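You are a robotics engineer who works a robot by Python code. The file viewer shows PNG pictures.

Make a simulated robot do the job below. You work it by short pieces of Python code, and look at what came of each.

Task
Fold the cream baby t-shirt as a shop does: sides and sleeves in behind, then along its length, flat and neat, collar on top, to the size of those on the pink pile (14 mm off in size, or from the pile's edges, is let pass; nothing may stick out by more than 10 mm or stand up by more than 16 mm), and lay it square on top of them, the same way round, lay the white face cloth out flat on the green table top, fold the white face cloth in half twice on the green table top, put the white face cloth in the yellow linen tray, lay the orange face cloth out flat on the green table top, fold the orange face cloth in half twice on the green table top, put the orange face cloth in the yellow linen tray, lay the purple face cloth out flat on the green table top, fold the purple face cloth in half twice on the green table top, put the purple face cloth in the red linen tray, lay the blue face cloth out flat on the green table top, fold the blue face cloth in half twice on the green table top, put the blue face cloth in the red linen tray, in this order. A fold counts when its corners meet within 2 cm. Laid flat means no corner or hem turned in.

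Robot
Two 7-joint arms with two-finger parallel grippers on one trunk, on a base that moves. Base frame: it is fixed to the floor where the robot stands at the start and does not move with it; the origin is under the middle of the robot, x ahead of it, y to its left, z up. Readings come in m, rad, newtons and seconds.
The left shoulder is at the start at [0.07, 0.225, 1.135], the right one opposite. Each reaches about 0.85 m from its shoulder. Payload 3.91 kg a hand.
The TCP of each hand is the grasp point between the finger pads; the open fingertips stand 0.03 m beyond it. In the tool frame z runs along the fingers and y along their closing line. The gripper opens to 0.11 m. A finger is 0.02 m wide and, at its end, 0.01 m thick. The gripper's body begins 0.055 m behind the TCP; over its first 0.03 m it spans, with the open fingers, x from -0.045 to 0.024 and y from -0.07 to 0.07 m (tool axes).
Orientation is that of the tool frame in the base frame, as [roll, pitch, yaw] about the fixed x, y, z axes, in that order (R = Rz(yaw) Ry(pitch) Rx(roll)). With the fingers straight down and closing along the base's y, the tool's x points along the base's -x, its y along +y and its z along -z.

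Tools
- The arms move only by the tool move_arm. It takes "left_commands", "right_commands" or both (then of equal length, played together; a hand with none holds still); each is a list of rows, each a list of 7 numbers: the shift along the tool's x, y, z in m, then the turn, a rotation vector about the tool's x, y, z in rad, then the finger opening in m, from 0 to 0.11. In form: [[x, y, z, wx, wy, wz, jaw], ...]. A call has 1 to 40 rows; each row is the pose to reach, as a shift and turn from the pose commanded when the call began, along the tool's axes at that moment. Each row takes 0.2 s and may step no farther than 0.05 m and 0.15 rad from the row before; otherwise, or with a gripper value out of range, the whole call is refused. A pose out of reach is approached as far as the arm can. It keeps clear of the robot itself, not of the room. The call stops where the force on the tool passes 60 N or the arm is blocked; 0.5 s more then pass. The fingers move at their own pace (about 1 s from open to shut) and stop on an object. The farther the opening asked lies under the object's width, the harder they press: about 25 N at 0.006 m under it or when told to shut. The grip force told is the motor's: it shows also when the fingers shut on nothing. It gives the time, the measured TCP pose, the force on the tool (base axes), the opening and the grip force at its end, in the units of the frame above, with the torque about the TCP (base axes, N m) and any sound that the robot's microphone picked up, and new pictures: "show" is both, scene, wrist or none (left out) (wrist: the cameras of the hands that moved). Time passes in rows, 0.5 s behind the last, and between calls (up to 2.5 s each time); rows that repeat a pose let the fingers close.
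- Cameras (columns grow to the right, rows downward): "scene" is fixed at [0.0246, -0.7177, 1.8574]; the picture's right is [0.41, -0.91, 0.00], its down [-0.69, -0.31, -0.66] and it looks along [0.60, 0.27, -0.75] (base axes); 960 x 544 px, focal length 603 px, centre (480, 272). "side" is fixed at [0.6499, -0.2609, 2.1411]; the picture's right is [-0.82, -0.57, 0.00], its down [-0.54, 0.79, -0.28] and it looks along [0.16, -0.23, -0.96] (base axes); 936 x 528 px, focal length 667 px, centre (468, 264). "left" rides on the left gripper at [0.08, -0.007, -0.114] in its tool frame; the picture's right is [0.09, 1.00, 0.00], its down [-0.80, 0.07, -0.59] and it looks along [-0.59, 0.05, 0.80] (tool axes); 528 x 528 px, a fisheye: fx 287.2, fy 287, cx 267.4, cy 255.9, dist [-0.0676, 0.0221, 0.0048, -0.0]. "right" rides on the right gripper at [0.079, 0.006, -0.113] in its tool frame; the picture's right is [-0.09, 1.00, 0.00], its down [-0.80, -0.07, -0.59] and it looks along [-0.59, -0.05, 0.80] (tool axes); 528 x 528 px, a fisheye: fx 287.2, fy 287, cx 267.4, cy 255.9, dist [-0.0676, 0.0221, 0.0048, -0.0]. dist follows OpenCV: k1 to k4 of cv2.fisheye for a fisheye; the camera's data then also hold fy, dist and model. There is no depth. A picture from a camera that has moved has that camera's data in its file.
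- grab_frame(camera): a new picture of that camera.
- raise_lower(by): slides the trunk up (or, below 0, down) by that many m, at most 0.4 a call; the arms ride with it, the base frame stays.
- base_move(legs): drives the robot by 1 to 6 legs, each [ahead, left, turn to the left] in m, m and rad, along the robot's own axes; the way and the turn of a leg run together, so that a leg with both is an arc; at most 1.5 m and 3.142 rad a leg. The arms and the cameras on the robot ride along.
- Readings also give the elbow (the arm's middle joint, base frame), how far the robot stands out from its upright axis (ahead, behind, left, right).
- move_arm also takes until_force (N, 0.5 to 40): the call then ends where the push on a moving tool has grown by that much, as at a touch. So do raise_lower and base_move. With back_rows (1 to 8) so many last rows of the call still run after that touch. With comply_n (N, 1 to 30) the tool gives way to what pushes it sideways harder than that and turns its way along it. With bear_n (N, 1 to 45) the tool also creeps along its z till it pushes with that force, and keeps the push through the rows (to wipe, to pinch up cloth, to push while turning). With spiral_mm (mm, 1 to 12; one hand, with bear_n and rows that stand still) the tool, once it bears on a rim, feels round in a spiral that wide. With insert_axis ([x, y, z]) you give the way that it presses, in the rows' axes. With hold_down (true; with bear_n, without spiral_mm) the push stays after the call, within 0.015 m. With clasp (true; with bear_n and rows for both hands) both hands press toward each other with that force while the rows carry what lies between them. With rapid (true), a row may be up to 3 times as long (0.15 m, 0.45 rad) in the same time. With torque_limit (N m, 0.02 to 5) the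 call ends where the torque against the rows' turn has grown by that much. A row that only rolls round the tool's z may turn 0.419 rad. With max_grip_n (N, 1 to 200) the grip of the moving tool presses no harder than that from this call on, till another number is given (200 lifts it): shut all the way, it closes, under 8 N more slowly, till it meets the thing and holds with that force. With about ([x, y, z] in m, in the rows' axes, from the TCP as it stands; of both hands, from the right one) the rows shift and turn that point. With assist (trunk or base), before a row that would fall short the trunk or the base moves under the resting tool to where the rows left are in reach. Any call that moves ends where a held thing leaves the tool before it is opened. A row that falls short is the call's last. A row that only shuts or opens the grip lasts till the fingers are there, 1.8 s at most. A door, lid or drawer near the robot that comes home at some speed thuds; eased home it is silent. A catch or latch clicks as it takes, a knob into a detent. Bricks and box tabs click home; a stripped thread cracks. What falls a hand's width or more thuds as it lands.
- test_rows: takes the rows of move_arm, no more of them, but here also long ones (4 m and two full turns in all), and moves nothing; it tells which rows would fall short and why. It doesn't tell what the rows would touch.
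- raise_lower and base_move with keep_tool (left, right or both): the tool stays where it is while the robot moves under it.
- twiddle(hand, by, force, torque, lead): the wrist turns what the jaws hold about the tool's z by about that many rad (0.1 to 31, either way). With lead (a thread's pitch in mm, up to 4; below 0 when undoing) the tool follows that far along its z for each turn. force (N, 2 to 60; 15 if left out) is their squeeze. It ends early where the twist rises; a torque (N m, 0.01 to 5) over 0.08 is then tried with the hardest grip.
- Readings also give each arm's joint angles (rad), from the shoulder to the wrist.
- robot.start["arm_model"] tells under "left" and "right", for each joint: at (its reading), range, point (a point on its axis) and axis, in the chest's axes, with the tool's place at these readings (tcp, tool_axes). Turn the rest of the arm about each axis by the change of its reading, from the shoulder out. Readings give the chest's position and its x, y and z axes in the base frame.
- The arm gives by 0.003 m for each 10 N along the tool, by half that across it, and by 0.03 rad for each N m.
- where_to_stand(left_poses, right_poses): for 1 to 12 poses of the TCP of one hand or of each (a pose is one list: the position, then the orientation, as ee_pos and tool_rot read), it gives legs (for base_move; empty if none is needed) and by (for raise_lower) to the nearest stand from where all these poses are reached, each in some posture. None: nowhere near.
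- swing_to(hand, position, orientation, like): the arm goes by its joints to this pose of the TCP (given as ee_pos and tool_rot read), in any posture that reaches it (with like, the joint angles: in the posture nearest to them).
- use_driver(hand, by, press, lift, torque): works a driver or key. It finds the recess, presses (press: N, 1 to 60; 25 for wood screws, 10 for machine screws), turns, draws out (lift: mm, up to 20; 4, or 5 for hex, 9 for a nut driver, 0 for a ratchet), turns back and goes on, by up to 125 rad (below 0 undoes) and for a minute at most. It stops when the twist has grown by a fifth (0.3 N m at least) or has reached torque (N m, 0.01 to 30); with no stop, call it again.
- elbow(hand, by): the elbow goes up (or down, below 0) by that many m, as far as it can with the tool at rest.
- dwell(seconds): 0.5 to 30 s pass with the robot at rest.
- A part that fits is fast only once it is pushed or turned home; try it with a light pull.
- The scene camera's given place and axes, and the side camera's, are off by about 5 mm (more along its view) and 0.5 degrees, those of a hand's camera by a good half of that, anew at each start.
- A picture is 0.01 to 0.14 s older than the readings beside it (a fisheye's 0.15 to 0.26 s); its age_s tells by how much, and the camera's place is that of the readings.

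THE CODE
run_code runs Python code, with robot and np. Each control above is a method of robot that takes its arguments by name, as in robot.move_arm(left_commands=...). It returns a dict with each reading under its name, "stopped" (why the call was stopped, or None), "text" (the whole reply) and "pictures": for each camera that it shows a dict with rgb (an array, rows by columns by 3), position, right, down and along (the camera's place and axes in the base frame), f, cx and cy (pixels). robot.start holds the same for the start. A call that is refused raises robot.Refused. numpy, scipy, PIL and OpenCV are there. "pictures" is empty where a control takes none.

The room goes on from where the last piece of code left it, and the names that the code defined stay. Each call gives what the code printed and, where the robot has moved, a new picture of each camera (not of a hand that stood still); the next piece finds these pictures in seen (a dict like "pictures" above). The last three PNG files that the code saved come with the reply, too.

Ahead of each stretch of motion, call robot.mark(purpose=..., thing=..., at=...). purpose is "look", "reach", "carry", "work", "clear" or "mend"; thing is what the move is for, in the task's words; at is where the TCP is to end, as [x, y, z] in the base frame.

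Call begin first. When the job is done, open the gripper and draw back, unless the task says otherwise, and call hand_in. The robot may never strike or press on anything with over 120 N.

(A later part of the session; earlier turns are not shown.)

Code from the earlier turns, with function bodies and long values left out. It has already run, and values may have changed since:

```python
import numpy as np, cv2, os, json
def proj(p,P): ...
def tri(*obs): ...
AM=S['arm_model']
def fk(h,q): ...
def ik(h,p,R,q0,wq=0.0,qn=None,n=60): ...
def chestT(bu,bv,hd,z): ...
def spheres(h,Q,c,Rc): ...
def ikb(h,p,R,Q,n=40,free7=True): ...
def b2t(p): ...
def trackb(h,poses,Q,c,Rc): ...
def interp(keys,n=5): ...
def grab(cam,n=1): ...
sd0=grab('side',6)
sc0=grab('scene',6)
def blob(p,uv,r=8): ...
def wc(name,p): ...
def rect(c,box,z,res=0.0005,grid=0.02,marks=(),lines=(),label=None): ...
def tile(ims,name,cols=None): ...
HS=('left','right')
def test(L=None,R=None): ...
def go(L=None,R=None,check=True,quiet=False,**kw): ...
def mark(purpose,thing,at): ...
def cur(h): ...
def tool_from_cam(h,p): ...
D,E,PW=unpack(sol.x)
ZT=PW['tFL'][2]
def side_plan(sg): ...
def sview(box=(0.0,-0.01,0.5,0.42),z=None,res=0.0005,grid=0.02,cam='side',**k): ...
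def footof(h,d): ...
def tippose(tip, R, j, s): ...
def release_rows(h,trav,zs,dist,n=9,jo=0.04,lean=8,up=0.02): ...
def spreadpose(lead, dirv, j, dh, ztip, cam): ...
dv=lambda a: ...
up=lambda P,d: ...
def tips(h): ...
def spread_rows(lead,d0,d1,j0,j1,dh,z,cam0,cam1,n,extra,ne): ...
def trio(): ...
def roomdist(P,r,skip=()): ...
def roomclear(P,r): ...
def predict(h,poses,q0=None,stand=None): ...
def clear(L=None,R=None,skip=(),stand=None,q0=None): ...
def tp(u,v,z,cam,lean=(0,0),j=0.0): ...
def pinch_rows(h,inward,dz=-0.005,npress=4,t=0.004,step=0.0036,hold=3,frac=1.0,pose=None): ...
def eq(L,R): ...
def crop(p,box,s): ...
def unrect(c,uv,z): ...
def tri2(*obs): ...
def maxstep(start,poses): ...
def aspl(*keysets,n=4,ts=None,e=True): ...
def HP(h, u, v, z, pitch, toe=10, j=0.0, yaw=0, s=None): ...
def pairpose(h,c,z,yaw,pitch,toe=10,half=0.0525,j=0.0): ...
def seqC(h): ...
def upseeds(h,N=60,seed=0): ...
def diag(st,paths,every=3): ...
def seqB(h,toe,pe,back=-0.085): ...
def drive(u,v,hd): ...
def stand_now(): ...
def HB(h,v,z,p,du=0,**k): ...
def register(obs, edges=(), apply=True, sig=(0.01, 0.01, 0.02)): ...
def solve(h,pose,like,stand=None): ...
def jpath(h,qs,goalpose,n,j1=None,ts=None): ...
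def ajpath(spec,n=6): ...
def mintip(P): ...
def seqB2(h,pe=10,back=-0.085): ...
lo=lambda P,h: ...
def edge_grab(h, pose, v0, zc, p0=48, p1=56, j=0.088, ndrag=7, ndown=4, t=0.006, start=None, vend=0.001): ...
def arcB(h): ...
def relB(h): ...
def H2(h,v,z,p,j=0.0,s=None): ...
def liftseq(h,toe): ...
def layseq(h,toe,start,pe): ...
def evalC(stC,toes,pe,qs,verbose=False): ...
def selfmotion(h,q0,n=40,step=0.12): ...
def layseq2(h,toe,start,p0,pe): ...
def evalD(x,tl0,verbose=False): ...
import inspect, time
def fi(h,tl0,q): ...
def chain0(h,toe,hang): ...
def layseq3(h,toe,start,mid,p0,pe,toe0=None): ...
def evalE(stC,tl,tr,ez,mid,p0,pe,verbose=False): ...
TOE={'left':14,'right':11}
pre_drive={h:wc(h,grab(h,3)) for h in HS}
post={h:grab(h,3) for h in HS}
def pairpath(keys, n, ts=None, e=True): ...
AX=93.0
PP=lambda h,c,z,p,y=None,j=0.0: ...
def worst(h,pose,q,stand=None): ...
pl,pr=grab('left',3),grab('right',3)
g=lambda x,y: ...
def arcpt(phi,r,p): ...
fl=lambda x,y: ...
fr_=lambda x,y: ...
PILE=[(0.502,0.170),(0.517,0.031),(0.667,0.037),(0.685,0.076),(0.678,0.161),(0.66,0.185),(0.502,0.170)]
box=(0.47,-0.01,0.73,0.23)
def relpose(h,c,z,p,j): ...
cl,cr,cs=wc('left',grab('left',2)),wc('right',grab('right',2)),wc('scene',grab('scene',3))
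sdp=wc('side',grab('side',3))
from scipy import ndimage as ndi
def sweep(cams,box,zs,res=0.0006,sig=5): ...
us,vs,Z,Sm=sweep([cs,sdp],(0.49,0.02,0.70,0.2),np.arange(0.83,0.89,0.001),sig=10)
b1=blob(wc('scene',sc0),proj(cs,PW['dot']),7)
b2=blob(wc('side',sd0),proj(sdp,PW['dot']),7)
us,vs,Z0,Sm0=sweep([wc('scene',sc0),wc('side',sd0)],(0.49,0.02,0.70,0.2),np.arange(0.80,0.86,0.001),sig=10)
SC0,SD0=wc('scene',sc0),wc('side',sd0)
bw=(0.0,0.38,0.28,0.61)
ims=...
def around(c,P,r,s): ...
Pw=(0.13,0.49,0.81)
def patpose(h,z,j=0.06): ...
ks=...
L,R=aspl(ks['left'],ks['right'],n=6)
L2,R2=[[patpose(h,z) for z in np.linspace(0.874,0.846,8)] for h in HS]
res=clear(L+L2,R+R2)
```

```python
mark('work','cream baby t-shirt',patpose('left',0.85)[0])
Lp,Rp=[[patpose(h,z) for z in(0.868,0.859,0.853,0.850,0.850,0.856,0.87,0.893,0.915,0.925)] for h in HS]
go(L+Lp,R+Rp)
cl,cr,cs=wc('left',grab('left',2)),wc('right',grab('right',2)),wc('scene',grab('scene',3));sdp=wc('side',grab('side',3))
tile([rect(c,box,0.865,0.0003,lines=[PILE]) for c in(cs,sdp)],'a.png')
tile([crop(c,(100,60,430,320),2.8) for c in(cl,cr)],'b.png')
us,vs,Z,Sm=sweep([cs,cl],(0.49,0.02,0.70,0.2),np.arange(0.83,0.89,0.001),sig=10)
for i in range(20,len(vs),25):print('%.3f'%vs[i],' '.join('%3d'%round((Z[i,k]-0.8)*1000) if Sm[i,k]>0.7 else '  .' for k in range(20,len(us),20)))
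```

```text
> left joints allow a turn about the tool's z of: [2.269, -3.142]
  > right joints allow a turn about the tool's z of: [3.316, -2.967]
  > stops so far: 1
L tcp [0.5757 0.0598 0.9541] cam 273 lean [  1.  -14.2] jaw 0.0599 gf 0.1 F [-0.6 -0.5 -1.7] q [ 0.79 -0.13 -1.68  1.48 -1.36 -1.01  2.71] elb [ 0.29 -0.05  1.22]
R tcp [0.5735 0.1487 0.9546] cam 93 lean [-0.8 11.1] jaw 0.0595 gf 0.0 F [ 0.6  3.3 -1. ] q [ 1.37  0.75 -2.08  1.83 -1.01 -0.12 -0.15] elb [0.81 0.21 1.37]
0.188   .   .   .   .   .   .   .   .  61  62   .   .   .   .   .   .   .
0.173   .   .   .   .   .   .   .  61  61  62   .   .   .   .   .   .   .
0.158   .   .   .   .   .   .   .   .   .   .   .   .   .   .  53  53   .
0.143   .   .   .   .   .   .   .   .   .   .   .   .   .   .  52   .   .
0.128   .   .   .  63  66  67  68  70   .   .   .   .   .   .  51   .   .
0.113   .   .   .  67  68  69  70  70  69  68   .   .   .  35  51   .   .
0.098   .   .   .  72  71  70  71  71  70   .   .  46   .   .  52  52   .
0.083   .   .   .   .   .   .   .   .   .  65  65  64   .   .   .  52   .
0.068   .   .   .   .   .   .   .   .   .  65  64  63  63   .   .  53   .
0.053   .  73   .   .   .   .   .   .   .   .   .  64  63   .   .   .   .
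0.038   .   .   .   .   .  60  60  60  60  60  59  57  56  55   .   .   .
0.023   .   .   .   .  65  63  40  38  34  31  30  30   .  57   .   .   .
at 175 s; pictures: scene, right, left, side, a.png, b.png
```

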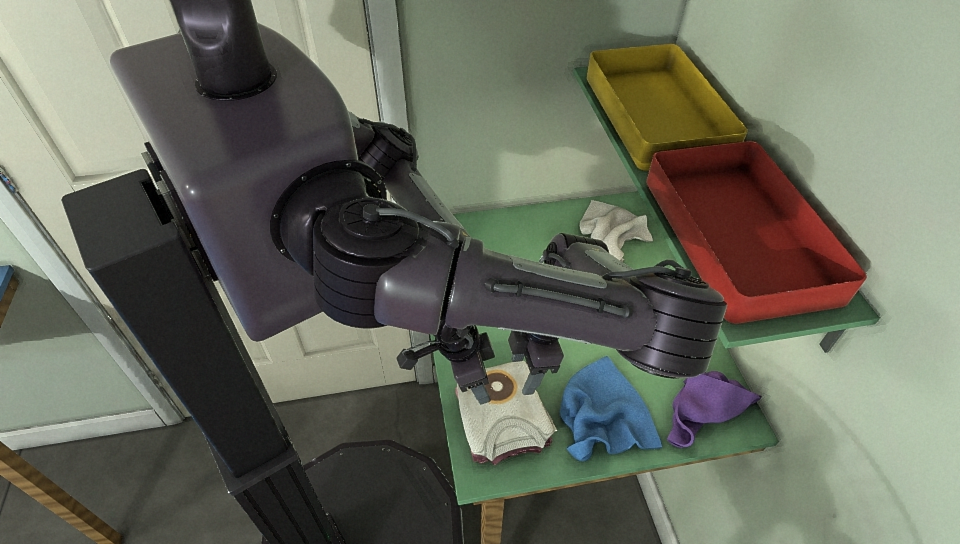

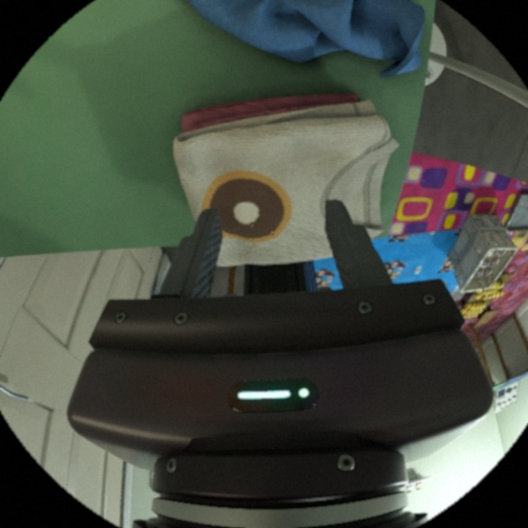

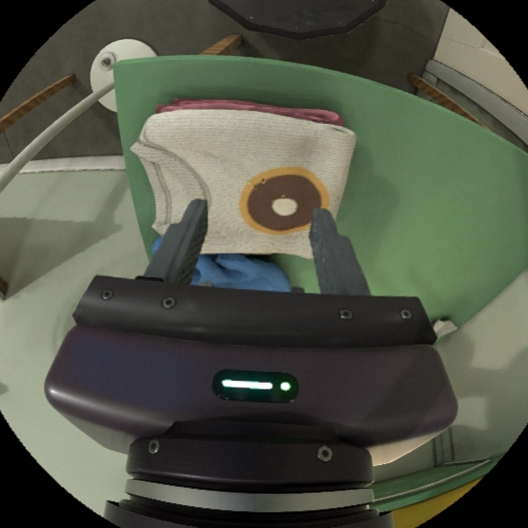

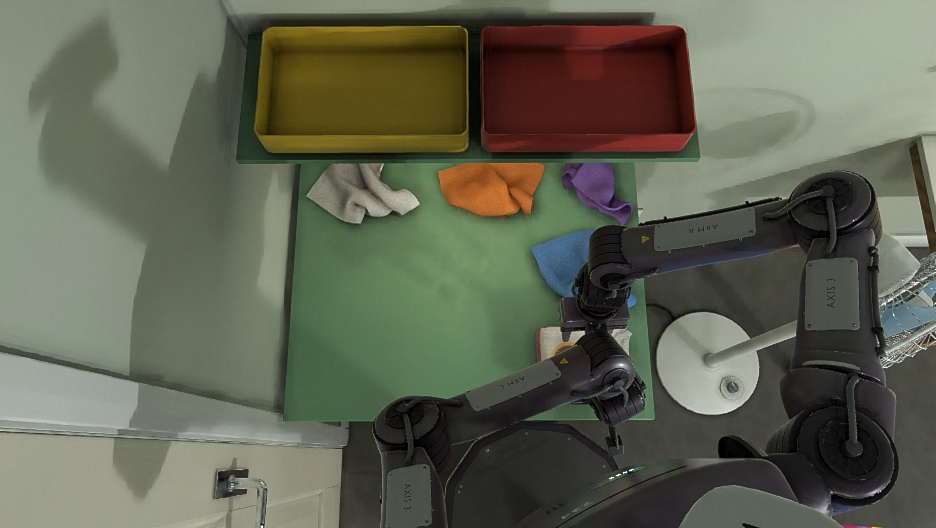

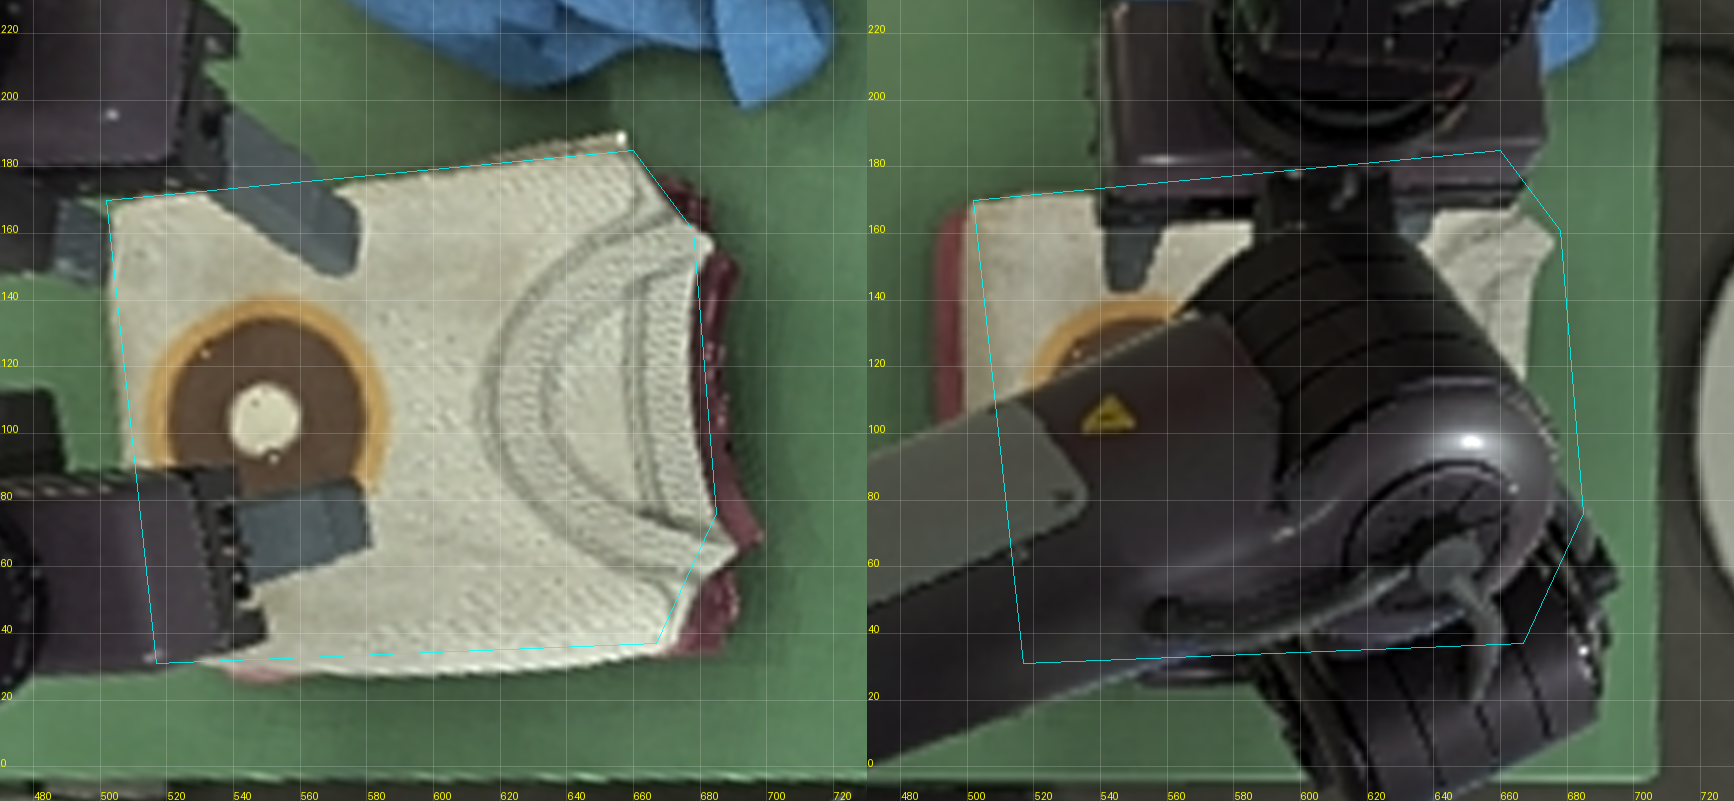

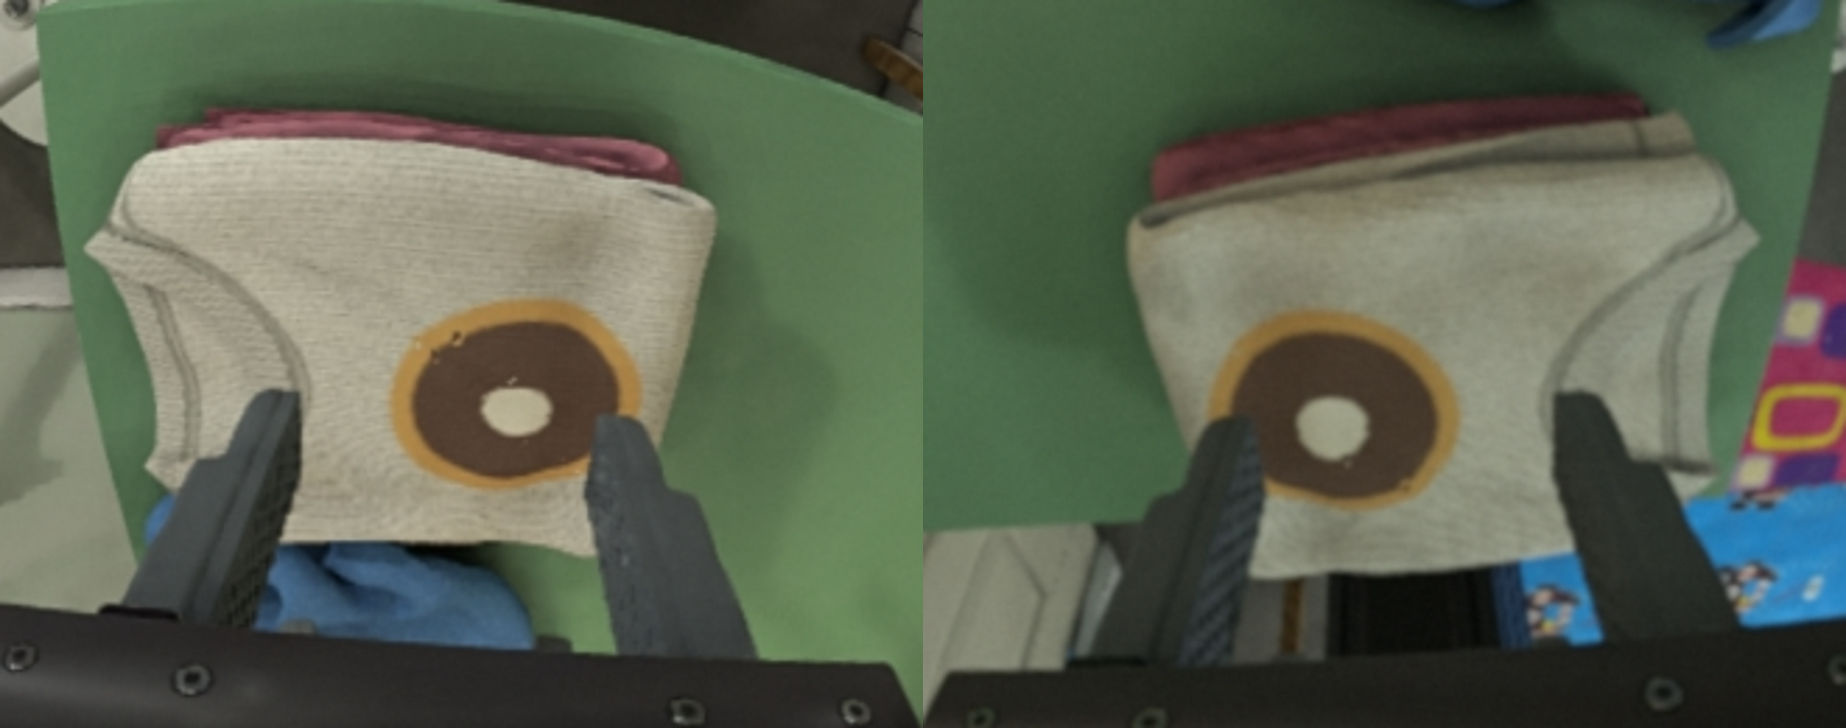

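```python
np.set_printoptions(linewidth=200,suppress=True)
for h in HS:
    p,R,pts,axs=fk(h,np.zeros(7));print(h,np.round(p,3));print(np.round(np.c_[pts,axs],3));print(np.round(R,2))
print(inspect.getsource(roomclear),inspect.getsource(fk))
# tray geometry again
cs0=SC0
for nm,ps,pd in[('Y near-left',(589,55),(254,133)),('Y far-left',(676,44),(262,27)),('Y far-right',(746,132),(467,27)),('R near-right',(732,302),(695,133)),('R far-right',(866,277),(687,27))]:
    print(nm,np.round(tri((SC0,ps),(SD0,pd))[0],3))
tile([crop(SD0,(230,10,710,170),4)],'a.png');tile([crop(SC0,(560,30,890,350),4)],'b.png')
```

```text
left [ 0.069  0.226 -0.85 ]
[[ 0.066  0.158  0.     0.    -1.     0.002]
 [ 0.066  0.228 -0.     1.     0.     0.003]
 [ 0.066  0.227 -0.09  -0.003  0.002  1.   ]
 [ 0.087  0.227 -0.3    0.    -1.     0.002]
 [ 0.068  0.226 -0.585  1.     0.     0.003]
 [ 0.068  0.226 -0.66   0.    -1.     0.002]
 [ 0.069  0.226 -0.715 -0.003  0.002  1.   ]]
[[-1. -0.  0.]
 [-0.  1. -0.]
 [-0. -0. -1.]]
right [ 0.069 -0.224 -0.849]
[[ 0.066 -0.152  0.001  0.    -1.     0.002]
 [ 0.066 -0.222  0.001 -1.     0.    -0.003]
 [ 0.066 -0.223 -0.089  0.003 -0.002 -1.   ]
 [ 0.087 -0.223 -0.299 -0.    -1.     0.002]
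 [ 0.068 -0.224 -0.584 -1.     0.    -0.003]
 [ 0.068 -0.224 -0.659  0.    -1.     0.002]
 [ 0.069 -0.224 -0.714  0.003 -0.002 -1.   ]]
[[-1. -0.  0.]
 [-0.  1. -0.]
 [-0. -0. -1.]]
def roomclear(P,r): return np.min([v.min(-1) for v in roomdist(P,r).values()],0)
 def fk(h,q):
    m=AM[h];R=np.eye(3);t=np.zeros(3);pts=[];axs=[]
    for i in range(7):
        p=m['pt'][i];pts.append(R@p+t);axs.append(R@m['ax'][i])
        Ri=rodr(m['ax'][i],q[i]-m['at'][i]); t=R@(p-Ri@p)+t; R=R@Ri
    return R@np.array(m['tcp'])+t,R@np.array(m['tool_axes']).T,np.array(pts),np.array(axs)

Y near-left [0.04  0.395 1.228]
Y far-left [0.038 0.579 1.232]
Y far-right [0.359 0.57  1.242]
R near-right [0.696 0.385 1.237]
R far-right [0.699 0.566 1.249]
at 175 s; pictures: a.png, b.png
```

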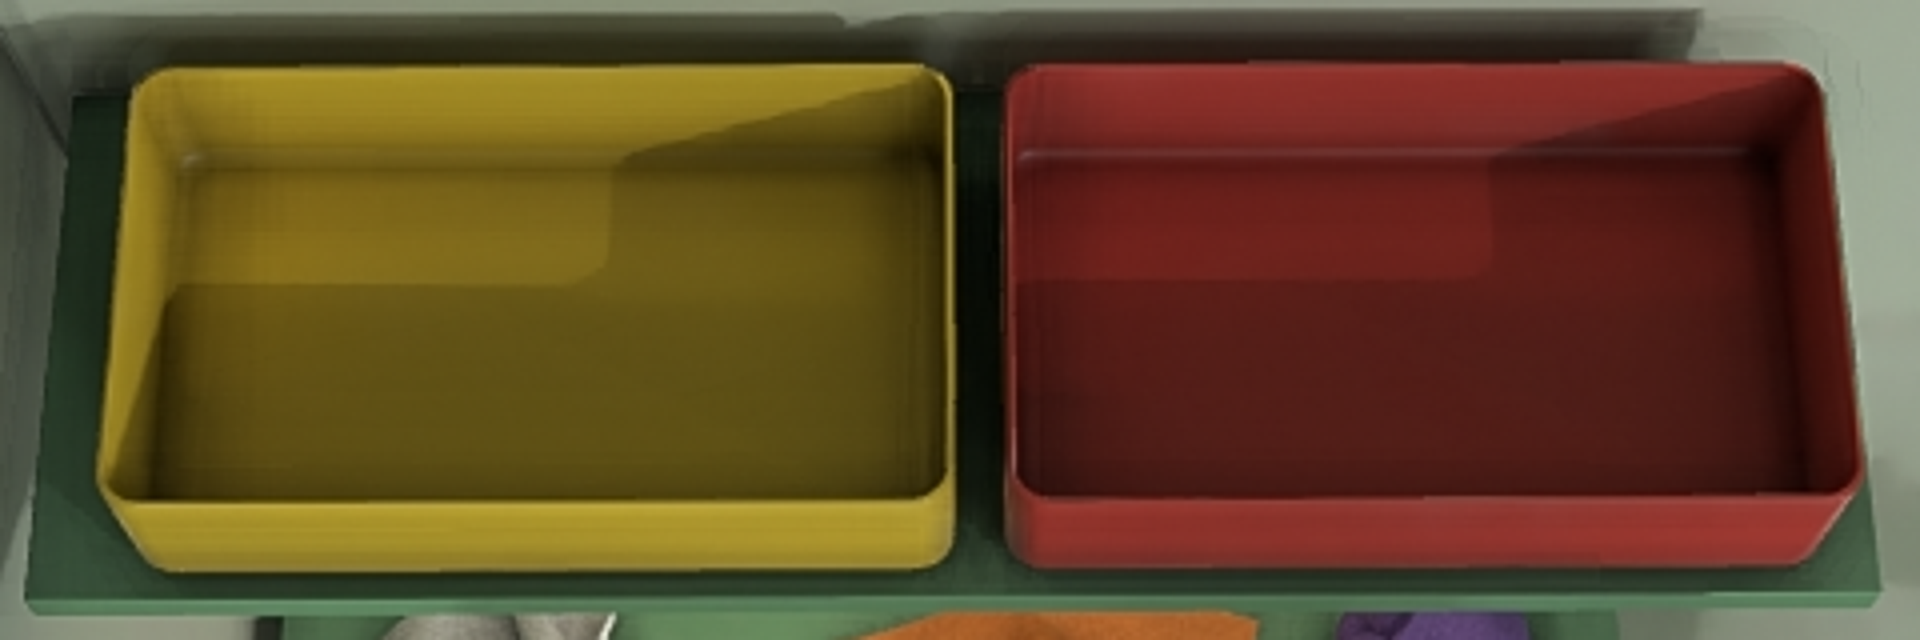

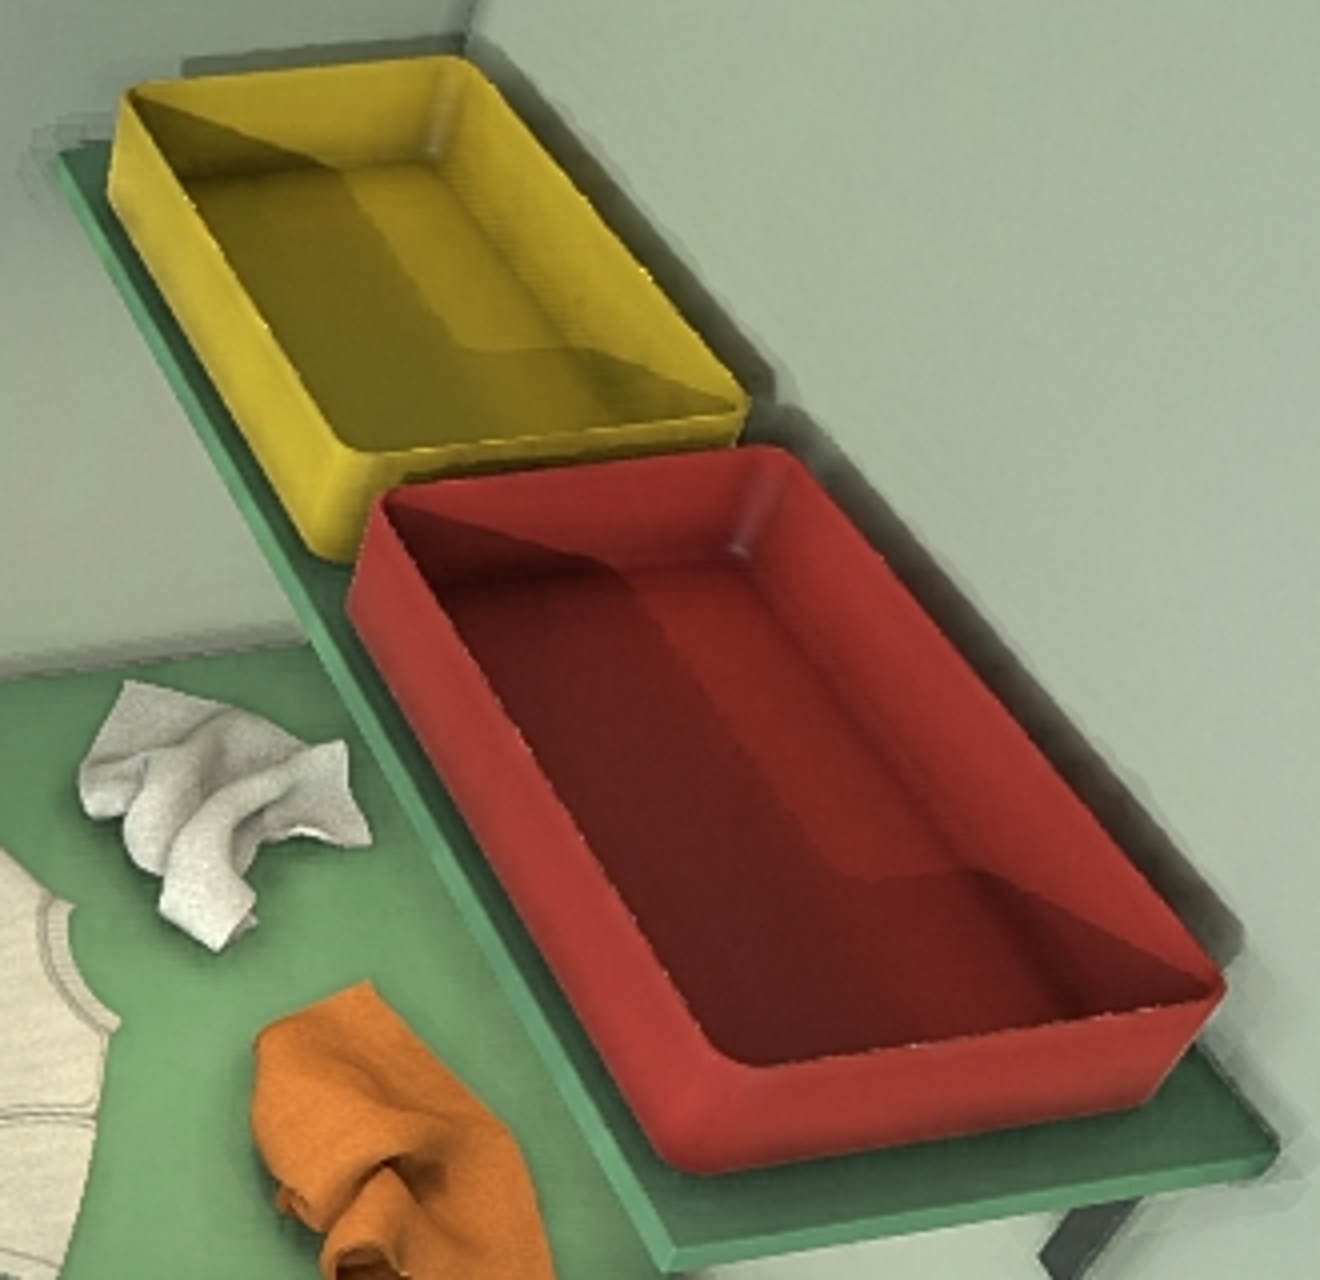

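```python
def bodyclear(h,Q):
    P,r=spheres(h,Q,np.zeros(3),np.eye(3));r=r.copy();r[:6]=0.05
    def bd(lo,hi):return (np.linalg.norm(np.maximum(np.maximum(np.array(lo)-P,P-np.array(hi)),0),axis=-1)-r)[:,1:].min(1)
    return np.minimum(bd((-0.09,-0.14,-0.26),(0.13,0.14,0.12)),bd((-0.22,-0.08,-1.5),(-0.09,0.08,0.1)))
QN={'left':np.array([-0.1,0.1,-0.2,1.6,0,-1.3,-1.5]),'right':np.array([-0.1,0.2,-0.3,1.6,0,-1.3,-1.4])}
def cyc(h,uc=0.29,cam2=270):
    sg=-1 if h=='left' else 1;u=uc+sg*0.105;H=lambda v,z,p,u=u,toe=8,yaw=0:HP(h,u,v,z,p,toe,0,yaw)
    dr=H(0.45,0.805,48,0.18) if h=='left' else H(0.45,0.805,48,0.62)
    tr=(0.125,0.275) if h=='left' else (0.61,0.46)
    K=[('hover',H(0.2,0.9,20)),('drag',dr),('drag2',H(0.16,0.805,30,uc)),('pinch',H(0.24,0.80,0)),('hang',H(0.26,1.07,30)),('lay',H(0.04,0.81,25)),('edge',H(0,0.805,50)),('apex',H(0.11,0.9,20)),('fold',H(0.21,0.82,-18)),
       ('up',H(0.24,0.88,-5)),('side',tp(uc-sg*0.11,0.17,0.80,cam2+(1 if h=='right' else -1)*0.0)),('side2',tp(uc,0.17,0.9,cam2,(sg*12,0))),('side3',tp(uc+sg*0.1,0.17,0.82,cam2,(sg*22,0))),
       ('e0',H(0.125,0.81,15,uc+sg*0.06)),('e1',H(0,0.81,50,uc+sg*0.06)),('lift',H(0.12,1.05,55,uc+sg*0.06)),('lift2',H(0.3,1.38,60,tr[0])),('tray',H(0.53,1.31,45,tr[0],0)),('tray2',H(0.455,1.195,25,tr[0],0)),('tray3',H(0.455,1.195,25,tr[1],0)),('tray4',H(0.53,1.33,45,tr[1],0)),('back',H(0.25,1.3,55,tr[1])),('hover',H(0.2,0.9,20))]
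    return [k[0] for k in K],[(p,R,0.) for p,R in interp([(k[1][0],k[1][1]) for k in K],4)]
def evalcyc(st,h,uc=0.29,cam2=270,verbose=False):
    names,path=cyc(h,uc,cam2);c_,Rc_=chestT(*st);q,e=ik(h,Rc_.T@(path[0][0]-c_),Rc_.T@path[0][1],QN[h],n=100)
    Q,P,r,e=predict(h,path,q,st);m=AM[h];mar=np.minimum(Q-m['lo'],m['hi']-Q);mar[:,3]=np.minimum(mar[:,3],Q[:,3]-0.2)
    rc=roomclear(P[:,:19],r[:19]);bc=bodyclear(h,Q)
    if verbose:
        for i,n in enumerate(names):
            s=slice(max(0,4*i-3),4*i+1);print('%6s'%n,np.round(Q[4*i],2),np.round(P[4*i,5],2),'mar %.2f room %.3f body %.3f'%(mar[s].min(),rc[s].min(),bc[s].min()))
    return np.round([mar.min(),rc.min(),bc.min(),e],3)
for st in[(0.36,-0.30,0,1.33),(0.36,-0.27,0,1.38),(0.38,-0.28,6,1.35)]:
    for c2 in(270,90):print(st,c2,[evalcyc(st,h,cam2=c2) for h in HS])
for h in HS:evalcyc((0.36,-0.29,0,1.35),h,verbose=True)
```

```text
(0.36, -0.3, 0, 1.33) 270 [array([-0.098, -0.049, -0.05 ,  0.082]), array([-0.095,  0.029, -0.05 ,  0.068])]
(0.36, -0.3, 0, 1.33) 90 [array([-0.098, -0.049, -0.05 ,  0.082]), array([-0.095,  0.029, -0.05 ,  0.068])]
(0.36, -0.27, 0, 1.38) 270 [array([ 0.   ,  0.03 , -0.05 ,  0.023]), array([ 0.   ,  0.029, -0.05 ,  0.067])]
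(0.36, -0.27, 0, 1.38) 90 [array([ 0.   ,  0.03 , -0.05 ,  0.023]), array([ 0.   ,  0.029, -0.05 ,  0.067])]
(0.38, -0.28, 6, 1.35) 270 [array([ 0.   , -0.1  , -0.05 ,  0.038]), array([ 0.   ,  0.03 , -0.05 ,  0.087])]
(0.38, -0.28, 6, 1.35) 90 [array([ 0.   , -0.014, -0.05 ,  0.017]), array([ 0.   ,  0.03 , -0.05 ,  0.087])]
 hover [-0.09 -0.16  0.06  1.87 -0.14 -1.43 -1.56] [ 0.18 -0.23  1.05] mar 0.24 room 0.078 body -0.000
  drag [ 0.64 -0.05  0.13  0.5  -0.12 -0.31 -1.67] [ 0.14 -0.03  1.12] mar 0.26 room 0.061 body 0.005
 drag2 [-0.31 -0.18 -0.26  1.69  0.28 -0.87 -1.74] [ 0.19 -0.29  1.06] mar 0.21 room 0.071 body -0.012
 pinch [ 0.3  -0.13  0.08  1.18  0.16 -1.48 -1.77] [ 0.17 -0.12  1.07] mar 0.21 room 0.074 body -0.011
  hang [ 0.18 -0.1  -0.05  2.02  0.19 -1.69 -1.74] [ 0.17 -0.15  1.06] mar 0.26 room 0.065 body 0.005
   lay [-0.68 -0.36  0.14  2.03 -0.17 -0.94 -1.82] [ 0.24 -0.38  1.12] mar 0.04 room 0.068 body -0.050
  edge [-0.92 -0.36  0.24  1.92 -0.44 -0.17 -1.81] [ 0.23 -0.44  1.16] mar 0.04 room 0.058 body -0.046
  apex [-0.38 -0.23 -0.07  2.12  0.47 -1.38 -2.13] [ 0.2  -0.31  1.07] mar 0.04 room 0.061 body -0.050
  fold [ 0.47 -0.09 -0.03  0.97  0.49 -1.77 -1.97] [ 0.16 -0.07  1.09] mar 0.24 room 0.056 body 0.009
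    up [ 0.38 -0.08 -0.08  1.29  0.53 -1.78 -1.99] [ 0.16 -0.09  1.08] mar 0.22 room 0.063 body 0.024
  side [ 0.3  -0.38 -0.51  0.98  0.9  -1.36 -0.28] [ 0.25 -0.13  1.09] mar 0.02 room 0.079 body -0.035
 side2 [ 0.33  0.02 -0.62  1.48  1.46 -1.95 -0.83] [ 0.14 -0.11  1.07] mar 0.01 room 0.042 body -0.039
 side3 [ 0.34 -0.28  0.26  1.24  1.46 -1.6  -1.61] [ 0.21 -0.11  1.08] mar 0.00 room 0.057 body -0.013
    e0 [-0.25 -0.4  -0.02  1.76  0.62 -1.18 -2.33] [ 0.25 -0.27  1.08] mar 0.00 room 0.094 body -0.050
    e1 [-0.97 -0.4   0.1   1.93 -0.33 -0.16 -1.9 ] [ 0.25 -0.44  1.18] mar 0.00 room 0.094 body -0.050
  lift [-0.84 -0.4  -0.28  2.51  0.1  -0.79 -2.08] [ 0.26 -0.41  1.15] mar 0.00 room 0.094 body -0.050
 lift2 [ 0.94  0.41 -0.39  2.    1.41 -2.01 -2.47] [0.02 0.01 1.2 ] mar 0.00 room -0.054 body -0.050
  tray [ 1.66 -0.27  0.86  0.54  1.13 -0.69 -3.  ] [0.2  0.07 1.39] mar 0.00 room 0.010 body 0.023
 tray2 [ 1.41 -0.2   0.3   0.57  1.43 -1.21 -3.  ] [0.19 0.07 1.32] mar 0.00 room 0.030 body 0.024
 tray3 [ 1.74 -0.4   1.4   0.29  1.36 -0.13 -2.99] [0.23 0.06 1.4 ] mar 0.00 room 0.030 body 0.017
 tray4 [ 1.89 -0.33  1.53  0.19  1.11  0.03 -2.99] [0.21 0.05 1.44] mar -0.01 room 0.058 body 0.017
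  back [ 1.14  0.51 -1.12  2.16  1.46 -2.01 -1.81] [0.   0.03 1.25] mar 0.00 room -0.037 body 0.011
 hover [ 0.13 -0.31 -0.04  1.73  1.42 -1.39 -3.  ] [ 0.22 -0.17  1.07] mar 0.00 room -0.040 body -0.036
 hover [ 0.02 -0.01 -0.44  1.75  0.08 -1.4  -1.23] [ 0.57 -0.2   1.05] mar 0.39 room 0.208 body 0.022
  drag [ 0.69  0.11  0.13  0.38 -0.28 -0.26 -1.62] [ 0.62 -0.02  1.14] mar 0.18 room 0.161 body 0.019
 drag2 [-0.12 -0.24 -0.63  1.41  0.6  -0.81 -1.63] [ 0.5  -0.24  1.06] mar 0.16 room 0.195 body -0.033
 pinch [ 0.36 -0.27 -0.15  1.03  0.33 -1.39 -1.66] [ 0.5  -0.1   1.09] mar 0.13 room 0.146 body -0.036
  hang [ 0.35  0.03 -0.59  1.89  0.59 -1.66 -1.57] [ 0.58 -0.1   1.08] mar 0.18 room 0.128 body -0.021
   lay [-0.46  0.15 -0.66  1.9   0.51 -0.93 -1.47] [ 0.62 -0.34  1.08] mar 0.47 room 0.198 body -0.012
  edge [-0.62  0.27 -0.82  1.78  0.68 -0.21 -1.43] [ 0.65 -0.38  1.1 ] mar 0.54 room 0.335 body 0.013
  apex [-0.16  0.09 -0.69  1.97  0.78 -1.37 -1.7 ] [ 0.6  -0.26  1.05] mar 0.49 room 0.296 body -0.018
  fold [ 0.54 -0.29 -0.12  0.8   0.49 -1.66 -1.76] [ 0.49 -0.06  1.12] mar 0.11 room 0.114 body -0.020
    up [ 0.44 -0.24 -0.27  1.15  0.57 -1.69 -1.79] [ 0.51 -0.08  1.1 ] mar 0.12 room 0.083 body -0.008
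  side [ 0.54 -0.4  -0.67  0.66 -0.28 -1.33  1.06] [ 0.45 -0.07  1.13] mar 0.00 room 0.115 body -0.036
 side2 [ 0.32 -0.35 -0.59  1.27  1.21 -1.65 -0.54] [ 0.47 -0.12  1.09] mar 0.01 room 0.163 body -0.041
 side3 [ 0.06 -0.4   0.05  1.44  0.18 -1.5  -0.21] [ 0.47 -0.19  1.08] mar 0.00 room 0.168 body -0.050
    e0 [-0.19 -0.37 -0.41  1.56  0.8  -1.07 -2.08] [ 0.47 -0.26  1.08] mar 0.02 room 0.210 body -0.050
    e1 [-0.94 -0.36 -0.36  1.76  0.14 -0.02 -1.99] [ 0.47 -0.44  1.17] mar 0.03 room 0.274 body -0.050
  lift [-0.7  -0.37 -0.81  2.26  0.76 -0.5  -2.41] [ 0.46 -0.39  1.13] mar 0.03 room 0.288 body -0.050
 lift2 [ 0.91  0.39 -0.31  2.    1.38 -2.01 -2.53] [0.69 0.01 1.2 ] mar 0.00 room 0.217 body -0.050
  tray [ 1.65 -0.24  0.83  0.54  1.11 -0.74 -3.  ] [0.53 0.07 1.39] mar 0.00 room 0.117 body 0.020
 tray2 [ 1.4  -0.15  0.27  0.58  1.41 -1.26 -3.  ] [0.54 0.07 1.32] mar 0.00 room 0.030 body 0.021
 tray3 [ 1.7  -0.4   1.22  0.33  1.38 -0.3  -2.99] [0.48 0.06 1.4 ] mar 0.00 room 0.030 body 0.012
 tray4 [ 1.87 -0.36  1.38  0.29  1.13 -0.13 -2.99] [0.49 0.05 1.44] mar 0.00 room 0.058 body 0.013
  back [ 0.43 -0.4  -0.39  2.18  1.47 -1.19 -2.98] [ 0.46 -0.09  1.11] mar 0.00 room 0.123 body -0.033
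 hover [ 0.03 -0.4  -0.33  1.64  1.14 -1.21 -2.47] [ 0.46 -0.2   1.08] mar 0.00 room 0.192 body -0.050
at 175 s; pictures: none, as the robot has not moved
```

```python
def seeds(N=40,seed=0):
    rng=np.random.default_rng(seed)
    return np.c_[rng.uniform(-0.8,1.6,N),rng.uniform(-0.1,1.0,N),rng.uniform(-2.2,0.5,N),rng.uniform(0.5,2,N),rng.uniform(-1.2,1.0,N),rng.uniform(-1.8,0.5,N),rng.uniform(-2.5,2.5,N)]
def scoreQ(h,QQ,err,c,Rc,nroom=19):
    m=AM[h];n,k,_=QQ.shape;mar=np.minimum(QQ-m['lo'],m['hi']-QQ);mar[...,3]=np.minimum(mar[...,3],QQ[...,3]-0.15)
    P,r=spheres(h,QQ.reshape(-1,7),c,Rc);rc=roomclear(P[:,:nroom],r[:nroom]).reshape(n,k).min(1);bc=bodyclear(h,QQ.reshape(-1,7)).reshape(n,k).min(1)
    parts=np.c_[mar.min((1,2))*0.15,rc,bc+0.02]
    return parts.min(1)-10*np.maximum(err-0.002,0),parts,P.reshape(n,k,-1,3),r
def bestpost(h,path,st,N=30,allr=False):
    c,Rc=chestT(*st);Q=ikb(h,Rc.T@(path[0][0]-c),Rc.T@path[0][1],seeds(N),25)
    if not len(Q):return dict(s=-1,parts=np.zeros(3),Q=None)
    QQ,err=trackb(h,[(k[0],k[1]) for k in path],Q,c,Rc);s,parts,P,r=scoreQ(h,QQ,err,c,Rc);i=s.argmax()
    if allr:return QQ,s,parts,P,r
    return dict(s=s[i],parts=parts[i],Q=QQ[i],P=P[i],r=r)
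def IP(K,n=3):return [(p,R,0.) for p,R in interp([(k[0],k[1]) for k in K],n)]
def ph2(h,uc,toe):
    sg=-1 if h=='left' else 1;H=lambda v,z,p:HP(h,uc+sg*0.105,v,z,p,toe)
    return IP([H(0.24,0.80,0),H(0.26,1.07,30),H(0.04,0.81,20),H(0,0.805,50),H(0.11,0.9,20),H(0.21,0.82,-15),H(0.24,0.88,-5)])
t0=time.time()
for st in[(0.40,-0.33,10,1.43),(0.45,-0.30,15,1.43),(0.45,-0.26,15,1.43),(0.42,-0.26,10,1.43),(0.50,-0.27,20,1.43),(0.42,-0.28,10,1.35),(0.38,-0.27,0,1.43)]:
    print(st)
    for h in HS:
        o=[bestpost(h,ph2(h,0.30,toe),st) for toe in(0,10,20,28)];print('  ',h,[(round(float(x['s']),3),int(x['parts'].argmin())) for x in o],np.round(max(o,key=lambda x:x['s'])['Q'][0],2))
print(time.time()-t0)
```

```text
(0.4, -0.33, 10, 1.43)
Traceback (most recent call last):
  File "code109", line 24, in <module>
    o=[bestpost(h,ph2(h,0.30,toe),st) for toe in(0,10,20,28)];print('  ',h,[(round(float(x['s']),3),int(x['parts'].argmin())) for x in o],np.round(max(o,key=lambda x:x['s'])['Q'][0],2))
                                                                                                                                                   ~~~~~~~~~~~~~~~~~~~~~~~~~~~~~~~^^^
TypeError: 'NoneType' object is not subscriptable
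at 175 s; pictures: none, as the robot has not moved
```

```python
t0=time.time()
for st in[(0.40,-0.33,10,1.33),(0.45,-0.30,15,1.33),(0.45,-0.24,15,1.40),(0.42,-0.24,10,1.40),(0.50,-0.24,20,1.38),(0.42,-0.28,10,1.35),(0.38,-0.24,0,1.40),(0.50,-0.30,22,1.3),(0.45,-0.33,15,1.25)]:
    print(st)
    for h in HS:
        o=[bestpost(h,ph2(h,0.30,toe),st) for toe in(0,10,20,28)];b=max(o,key=lambda x:x['s']);print('  ',h,[(round(float(x['s']),3),int(x['parts'].argmin())) for x in o],None if b['Q'] is None else np.round(b['Q'][0],2))
print(time.time()-t0)
```

```text
(0.4, -0.33, 10, 1.33)
   left [(0.037, 0), (-0.014, 2), (-0.18, 1), (-0.15, 1)] [ 0.62 -0.13 -0.19  0.77 -0.03 -1.4  -1.49]
   right [(0.012, 0), (0.005, 2), (0.032, 0), (0.059, 0)] [ 1.07  0.49 -1.62  0.98 -0.8   0.2   0.63]
(0.45, -0.3, 15, 1.33)
   left [(0.035, 2), (-0.03, 2), (-0.156, 1), (-0.136, 1)] [ 0.57 -0.11 -0.19  0.85 -0.09 -1.43 -1.52]
   right [(0.024, 2), (0.029, 0), (0.013, 0), (0.046, 0)] [ 0.81  0.55 -1.19  1.14 -0.93 -0.12  0.54]
(0.45, -0.24, 15, 1.4)
   left [(0.038, 2), (-0.046, 2), (-0.103, 1), (-0.105, 1)] [ 0.38 -0.06 -0.22  0.93 -0.09 -1.32 -1.52]
   right [(0.026, 0), (0.009, 0), (0.021, 0), (0.053, 0)] [ 0.51  0.48 -0.96  1.13 -0.85 -0.28  0.3 ]
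(0.42, -0.24, 10, 1.4)
   left [(0.044, 2), (-0.03, 2), (-0.051, 1), (-0.134, 1)] [ 0.29 -0.05 -0.19  1.05 -0.04 -1.35 -1.5 ]
   right [(0.022, 0), (-0.005, 2), (0.033, 0), (0.057, 0)] [ 0.63  0.48 -1.16  1.09 -0.83 -0.17  0.35]
(0.5, -0.24, 20, 1.38)
   left [(0.016, 2), (-0.108, 1), (-0.113, 1), (-0.152, 1)] [ 0.47 -0.07 -0.21  0.86 -0.15 -1.33 -1.56]
   right [(0.016, 2), (0.019, 0), (0.008, 0), (0.041, 0)] [ 0.4   0.43 -0.73  1.21 -0.9  -0.45  0.29]
(0.42, -0.28, 10, 1.35)
   left [(0.041, 0), (-0.03, 2), (-0.134, 1), (-0.138, 1)] [ 0.41 -0.07 -0.18  1.03 -0.04 -1.45 -1.51]
   right [(0.015, 0), (-0.0, 2), (0.022, 0), (0.052, 0)] [ 0.82  0.51 -1.3   1.12 -0.88 -0.07  0.5 ]
(0.38, -0.24, 0, 1.4)
   left [(0.008, 1), (-0.046, 2), (-0.066, 1), (-0.076, 1)] [ 0.15 -0.02 -0.1   1.23  0.04 -1.38 -1.5 ]
   right [(0.02, 0), (0.025, 0), (0.043, 0), (0.064, 2)] [ 0.86  0.35 -1.52  0.96 -0.78  0.04  0.43]
(0.5, -0.3, 22, 1.3)
   left [(0.015, 2), (-0.462, 0), (-0.58, 1), (-1.0, 0)] [ 0.71 -0.15 -0.2   0.7  -0.15 -1.43 -1.55]
   right [(0.009, 0), (0.01, 2), (-0.03, 2), (0.021, 0)] [ 0.66  0.59 -0.9   1.27 -1.03 -0.3   0.57]
(0.45, -0.33, 15, 1.25)
   left [(0.019, 0), (-0.313, 1), (-0.239, 1), (-0.149, 1)] [ 0.67 -0.14 -0.17  0.91 -0.08 -1.6  -1.53]
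   right [(0.004, 0), (-0.038, 2), (-0.022, 2), (0.005, 0)] [ 0.82  0.53 -0.91  1.18 -1.19 -0.25  0.53]
4.244030237197876
at 175 s; pictures: none, as the robot has not moved
```

```python
def fmt(x):return '%.3f/%d'%(x['s'],x['parts'].argmin())
def ph3(h,uc,cam,ly,l0=0,l1=20):
    sg=-1 if h=='left' else 1
    return IP([tp(uc-sg*0.11,0.17,0.86,cam,(sg*l0,ly)),tp(uc-sg*0.11,0.17,0.80,cam,(sg*l0,ly)),tp(uc,0.17,0.9,cam,(sg*l1/2,ly)),tp(uc+sg*0.1,0.17,0.82,cam,(sg*l1,ly)),tp(uc+sg*0.14,0.17,0.87,cam,(sg*l1,ly))])
def ph4(h,u,toe):
    H=lambda v,z,p:HP(h,u,v,z,p,toe);return IP([H(0.125,0.81,10),H(0.08,0.81,25),H(0,0.81,50),H(0.12,1.0,45)])
def ph5(h,u,toe,yaw=0):
    H=lambda v,z,p:HP(h,u,v,z,p,toe,0,yaw);return IP([H(0.33,1.38,55),H(0.53,1.33,48),H(0.53,1.29,45),H(0.455,1.195,25),H(0.43,1.29,30)])
def ph1(h,u,toe,ue=0.3):
    return IP([HP(h,u,0.42,0.87,45,toe),HP(h,u,0.45,0.805,45,toe),HP(h,ue,0.16,0.805,25,toe)])
for st in[(0.42,-0.24,10),(0.42,-0.21,8),(0.40,-0.26,8)]:
    print(st)
    for z in(1.28,1.34,1.40):
        s=st+(z,)
        print('  z',z,'drag white L',[fmt(bestpost('left',ph1('left',0.18,t),s)) for t in(-20,0)],'orange R',[fmt(bestpost('right',ph1('right',0.41,t),s)) for t in(10,25)],'purple R',[fmt(bestpost('right',ph1('right',0.63,t),s)) for t in(10,25)])
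        for h in HS:print('     side fold',h,[(cam,ly,fmt(bestpost(h,ph3(h,0.30,cam,ly),s))) for cam in(90,270) for ly in(0,-15)])
        print('     edge',[[fmt(bestpost(h,ph4(h,u,t),s)) for t in(0,15)] for h in HS for u in(0.24,0.36)])
        print('     tray',[(h[0],u,[fmt(bestpost(h,ph5(h,u,t),s,40)) for t in(0,15)]) for h,u in[('left',0.125),('left',0.275),('right',0.275),('right',0.46),('right',0.61)]])
```

```text
(0.42, -0.24, 10)
  z 1.28 drag white L ['0.014/1', '0.020/1'] orange R ['0.068/2', '0.081/2'] purple R ['0.067/1', '0.071/2']
     side fold left [(90, 0, '-0.090/1'), (90, -15, '-0.060/1'), (270, 0, '0.000/0'), (270, -15, '-0.004/2')]
     side fold right [(90, 0, '0.002/0'), (90, -15, '0.011/0'), (270, 0, '0.002/0'), (270, -15, '-0.020/2')]
     edge [['-0.157/1', '-0.156/2'], ['-0.039/1', '-0.028/2'], ['-0.005/2', '-0.016/2'], ['-0.028/2', '-0.023/2']]
     tray [('l', 0.125, ['0.004/0', '-0.061/1']), ('l', 0.275, ['0.019/1', '0.001/0']), ('r', 0.275, ['-0.018/0', '0.026/1']), ('r', 0.46, ['0.010/0', '0.026/1']), ('r', 0.61, ['0.007/0', '0.017/0'])]
  z 1.34 drag white L ['0.038/0', '0.043/2'] orange R ['0.068/2', '0.074/2'] purple R ['0.067/1', '0.072/2']
     side fold left [(90, 0, '-0.059/1'), (90, -15, '-0.020/1'), (270, 0, '-0.004/2'), (270, -15, '-0.020/1')]
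     side fold right [(90, 0, '-0.030/2'), (90, -15, '0.017/2'), (270, 0, '-0.030/2'), (270, -15, '0.014/2')]
     edge [['-0.004/2', '0.011/0'], ['-0.027/1', '-0.025/2'], ['0.016/2', '0.026/2'], ['0.010/2', '-0.028/2']]
     tray [('l', 0.125, ['0.016/0', '0.004/0']), ('l', 0.275, ['0.016/0', '0.004/1']), ('r', 0.275, ['0.001/0', '0.026/1']), ('r', 0.46, ['0.016/0', '0.026/1']), ('r', 0.61, ['0.016/0', '0.018/0'])]
  z 1.4 drag white L ['-0.261/0', '-1.473/0'] orange R ['0.058/2', '0.055/0'] purple R ['0.065/2', '0.065/0']
     side fold left [(90, 0, '-0.002/2'), (90, -15, '0.013/2'), (270, 0, '-0.001/2'), (270, -15, '0.019/1')]
     side fold right [(90, 0, '-0.359/0'), (90, -15, '0.007/2'), (270, 0, '-0.361/0'), (270, -15, '0.003/2')]
     edge [['0.004/2', '0.033/0'], ['-0.011/0', '0.007/1'], ['-0.004/2', '0.015/0'], ['0.036/0', '-0.016/2']]
     tray [('l', 0.125, ['0.030/1', '0.013/0']), ('l', 0.275, ['0.026/0', '0.001/0']), ('r', 0.275, ['0.009/0', '0.026/1']), ('r', 0.46, ['0.022/0', '0.026/1']), ('r', 0.61, ['0.024/0', '0.024/0'])]
(0.42, -0.21, 8)
  z 1.28 drag white L ['0.000/0', '0.005/2'] orange R ['0.068/2', '0.079/2'] purple R ['0.061/2', '0.054/2']
     side fold left [(90, 0, '-0.102/1'), (90, -15, '-0.026/1'), (270, 0, '-0.035/2'), (270, -15, '0.001/1')]
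     side fold right [(90, 0, '0.001/0'), (90, -15, '0.005/0'), (270, 0, '-0.023/2'), (270, -15, '-0.018/2')]
     edge [['-0.483/1', '-0.443/2'], ['-0.030/2', '-0.075/2'], ['-0.121/2', '-0.023/2'], ['-0.123/2', '-0.028/2']]
     tray [('l', 0.125, ['-0.072/1', '-0.118/1']), ('l', 0.275, ['0.001/1', '-0.032/1']), ('r', 0.275, ['-0.088/0', '0.026/1']), ('r', 0.46, ['0.008/0', '0.026/1']), ('r', 0.61, ['0.005/0', '0.015/0'])]
  z 1.34 drag white L ['0.019/1', '0.041/1'] orange R ['0.067/2', '0.075/2'] purple R ['0.061/2', '0.065/1']
     side fold left [(90, 0, '-0.070/1'), (90, -15, '-0.022/1'), (270, 0, '-0.000/2'), (270, -15, '-0.022/1')]
     side fold right [(90, 0, '-0.030/2'), (90, -15, '0.010/2'), (270, 0, '-0.030/2'), (270, -15, '0.008/0')]
     edge [['-0.019/2', '-0.015/2'], ['-0.021/2', '-0.028/2'], ['0.003/2', '-0.007/2'], ['-0.021/2', '-0.023/2']]
     tray [('l', 0.125, ['0.001/0', '-0.072/1']), ('l', 0.275, ['0.002/0', '0.005/0']), ('r', 0.275, ['0.004/0', '0.026/1']), ('r', 0.46, ['0.013/0', '0.026/1']), ('r', 0.61, ['0.018/0', '0.019/0'])]
  z 1.4 drag white L ['0.010/0', '0.058/2'] orange R ['0.061/2', '0.065/2'] purple R ['0.064/2', '0.071/2']
     side fold left [(90, 0, '-0.018/2'), (90, -15, '0.004/0'), (270, 0, '-0.014/2'), (270, -15, '-0.001/1')]
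     side fold right [(90, 0, '-0.090/2'), (90, -15, '0.004/2'), (270, 0, '-0.089/2'), (270, -15, '0.002/2')]
     edge [['-0.005/2', '0.022/0'], ['0.000/0', '-0.022/1'], ['-0.016/2', '0.007/2'], ['0.021/2', '0.000/0']]
     tray [('l', 0.125, ['0.017/0', '0.004/0']), ('l', 0.275, ['0.018/0', '0.002/0']), ('r', 0.275, ['0.017/0', '0.026/1']), ('r', 0.46, ['0.018/0', '0.026/1']), ('r', 0.61, ['0.015/0', '0.023/0'])]
(0.4, -0.26, 8)
  z 1.28 drag white L ['0.016/1', '0.015/1'] orange R ['0.069/2', '0.078/2'] purple R ['0.069/2', '0.077/1']
     side fold left [(90, 0, '-0.098/1'), (90, -15, '-0.080/1'), (270, 0, '0.001/0'), (270, -15, '-0.015/2')]
     side fold right [(90, 0, '0.003/0'), (90, -15, '0.014/0'), (270, 0, '0.003/0'), (270, -15, '0.000/0')]
     edge [['-0.031/2', '-0.059/2'], ['-0.040/1', '-0.028/2'], ['-0.001/2', '-0.003/2'], ['-0.018/2', '-0.019/2']]
     tray [('l', 0.125, ['0.008/0', '0.001/0']), ('l', 0.275, ['0.018/1', '0.005/0']), ('r', 0.275, ['0.003/0', '0.024/0']), ('r', 0.46, ['0.019/0', '0.026/1']), ('r', 0.61, ['0.005/0', '0.026/1'])]
  z 1.34 drag white L ['-0.002/0', '0.042/2'] orange R ['0.066/2', '0.070/2'] purple R ['0.069/2', '0.079/2']
     side fold left [(90, 0, '-0.049/2'), (90, -15, '-0.028/1'), (270, 0, '-0.012/2'), (270, -15, '-0.025/1')]
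     side fold right [(90, 0, '-0.020/0'), (90, -15, '0.019/2'), (270, 0, '-0.020/0'), (270, -15, '0.018/2')]
     edge [['-0.028/2', '0.015/0'], ['0.000/0', '-0.024/2'], ['0.024/0', '0.031/2'], ['0.026/2', '-0.020/2']]
     tray [('l', 0.125, ['0.020/0', '0.010/0']), ('l', 0.275, ['0.020/0', '0.005/0']), ('r', 0.275, ['0.009/0', '0.026/1']), ('r', 0.46, ['0.027/0', '0.026/1']), ('r', 0.61, ['0.028/0', '0.026/1'])]
  z 1.4 drag white L ['-0.372/0', '-1.366/0'] orange R ['0.019/0', '-0.020/0'] purple R ['0.066/2', '-0.748/0']
     side fold left [(90, 0, '0.002/2'), (90, -15, '0.021/2'), (270, 0, '0.001/2'), (270, -15, '0.018/1')]
     side fold right [(90, 0, '-0.309/0'), (90, -15, '0.008/2'), (270, 0, '-0.309/0'), (270, -15, '0.006/2')]
     edge [['0.003/1', '0.037/0'], ['-0.003/2', '0.001/1'], ['0.009/2', '0.024/2'], ['0.039/0', '0.013/0']]
     tray [('l', 0.125, ['0.030/1', '0.014/0']), ('l', 0.275, ['0.026/0', '0.003/0']), ('r', 0.275, ['0.018/0', '0.026/1']), ('r', 0.46, ['0.030/1', '0.026/1']), ('r', 0.61, ['0.028/0', '0.026/1'])]
at 175 s; pictures: none, as the robot has not moved
```

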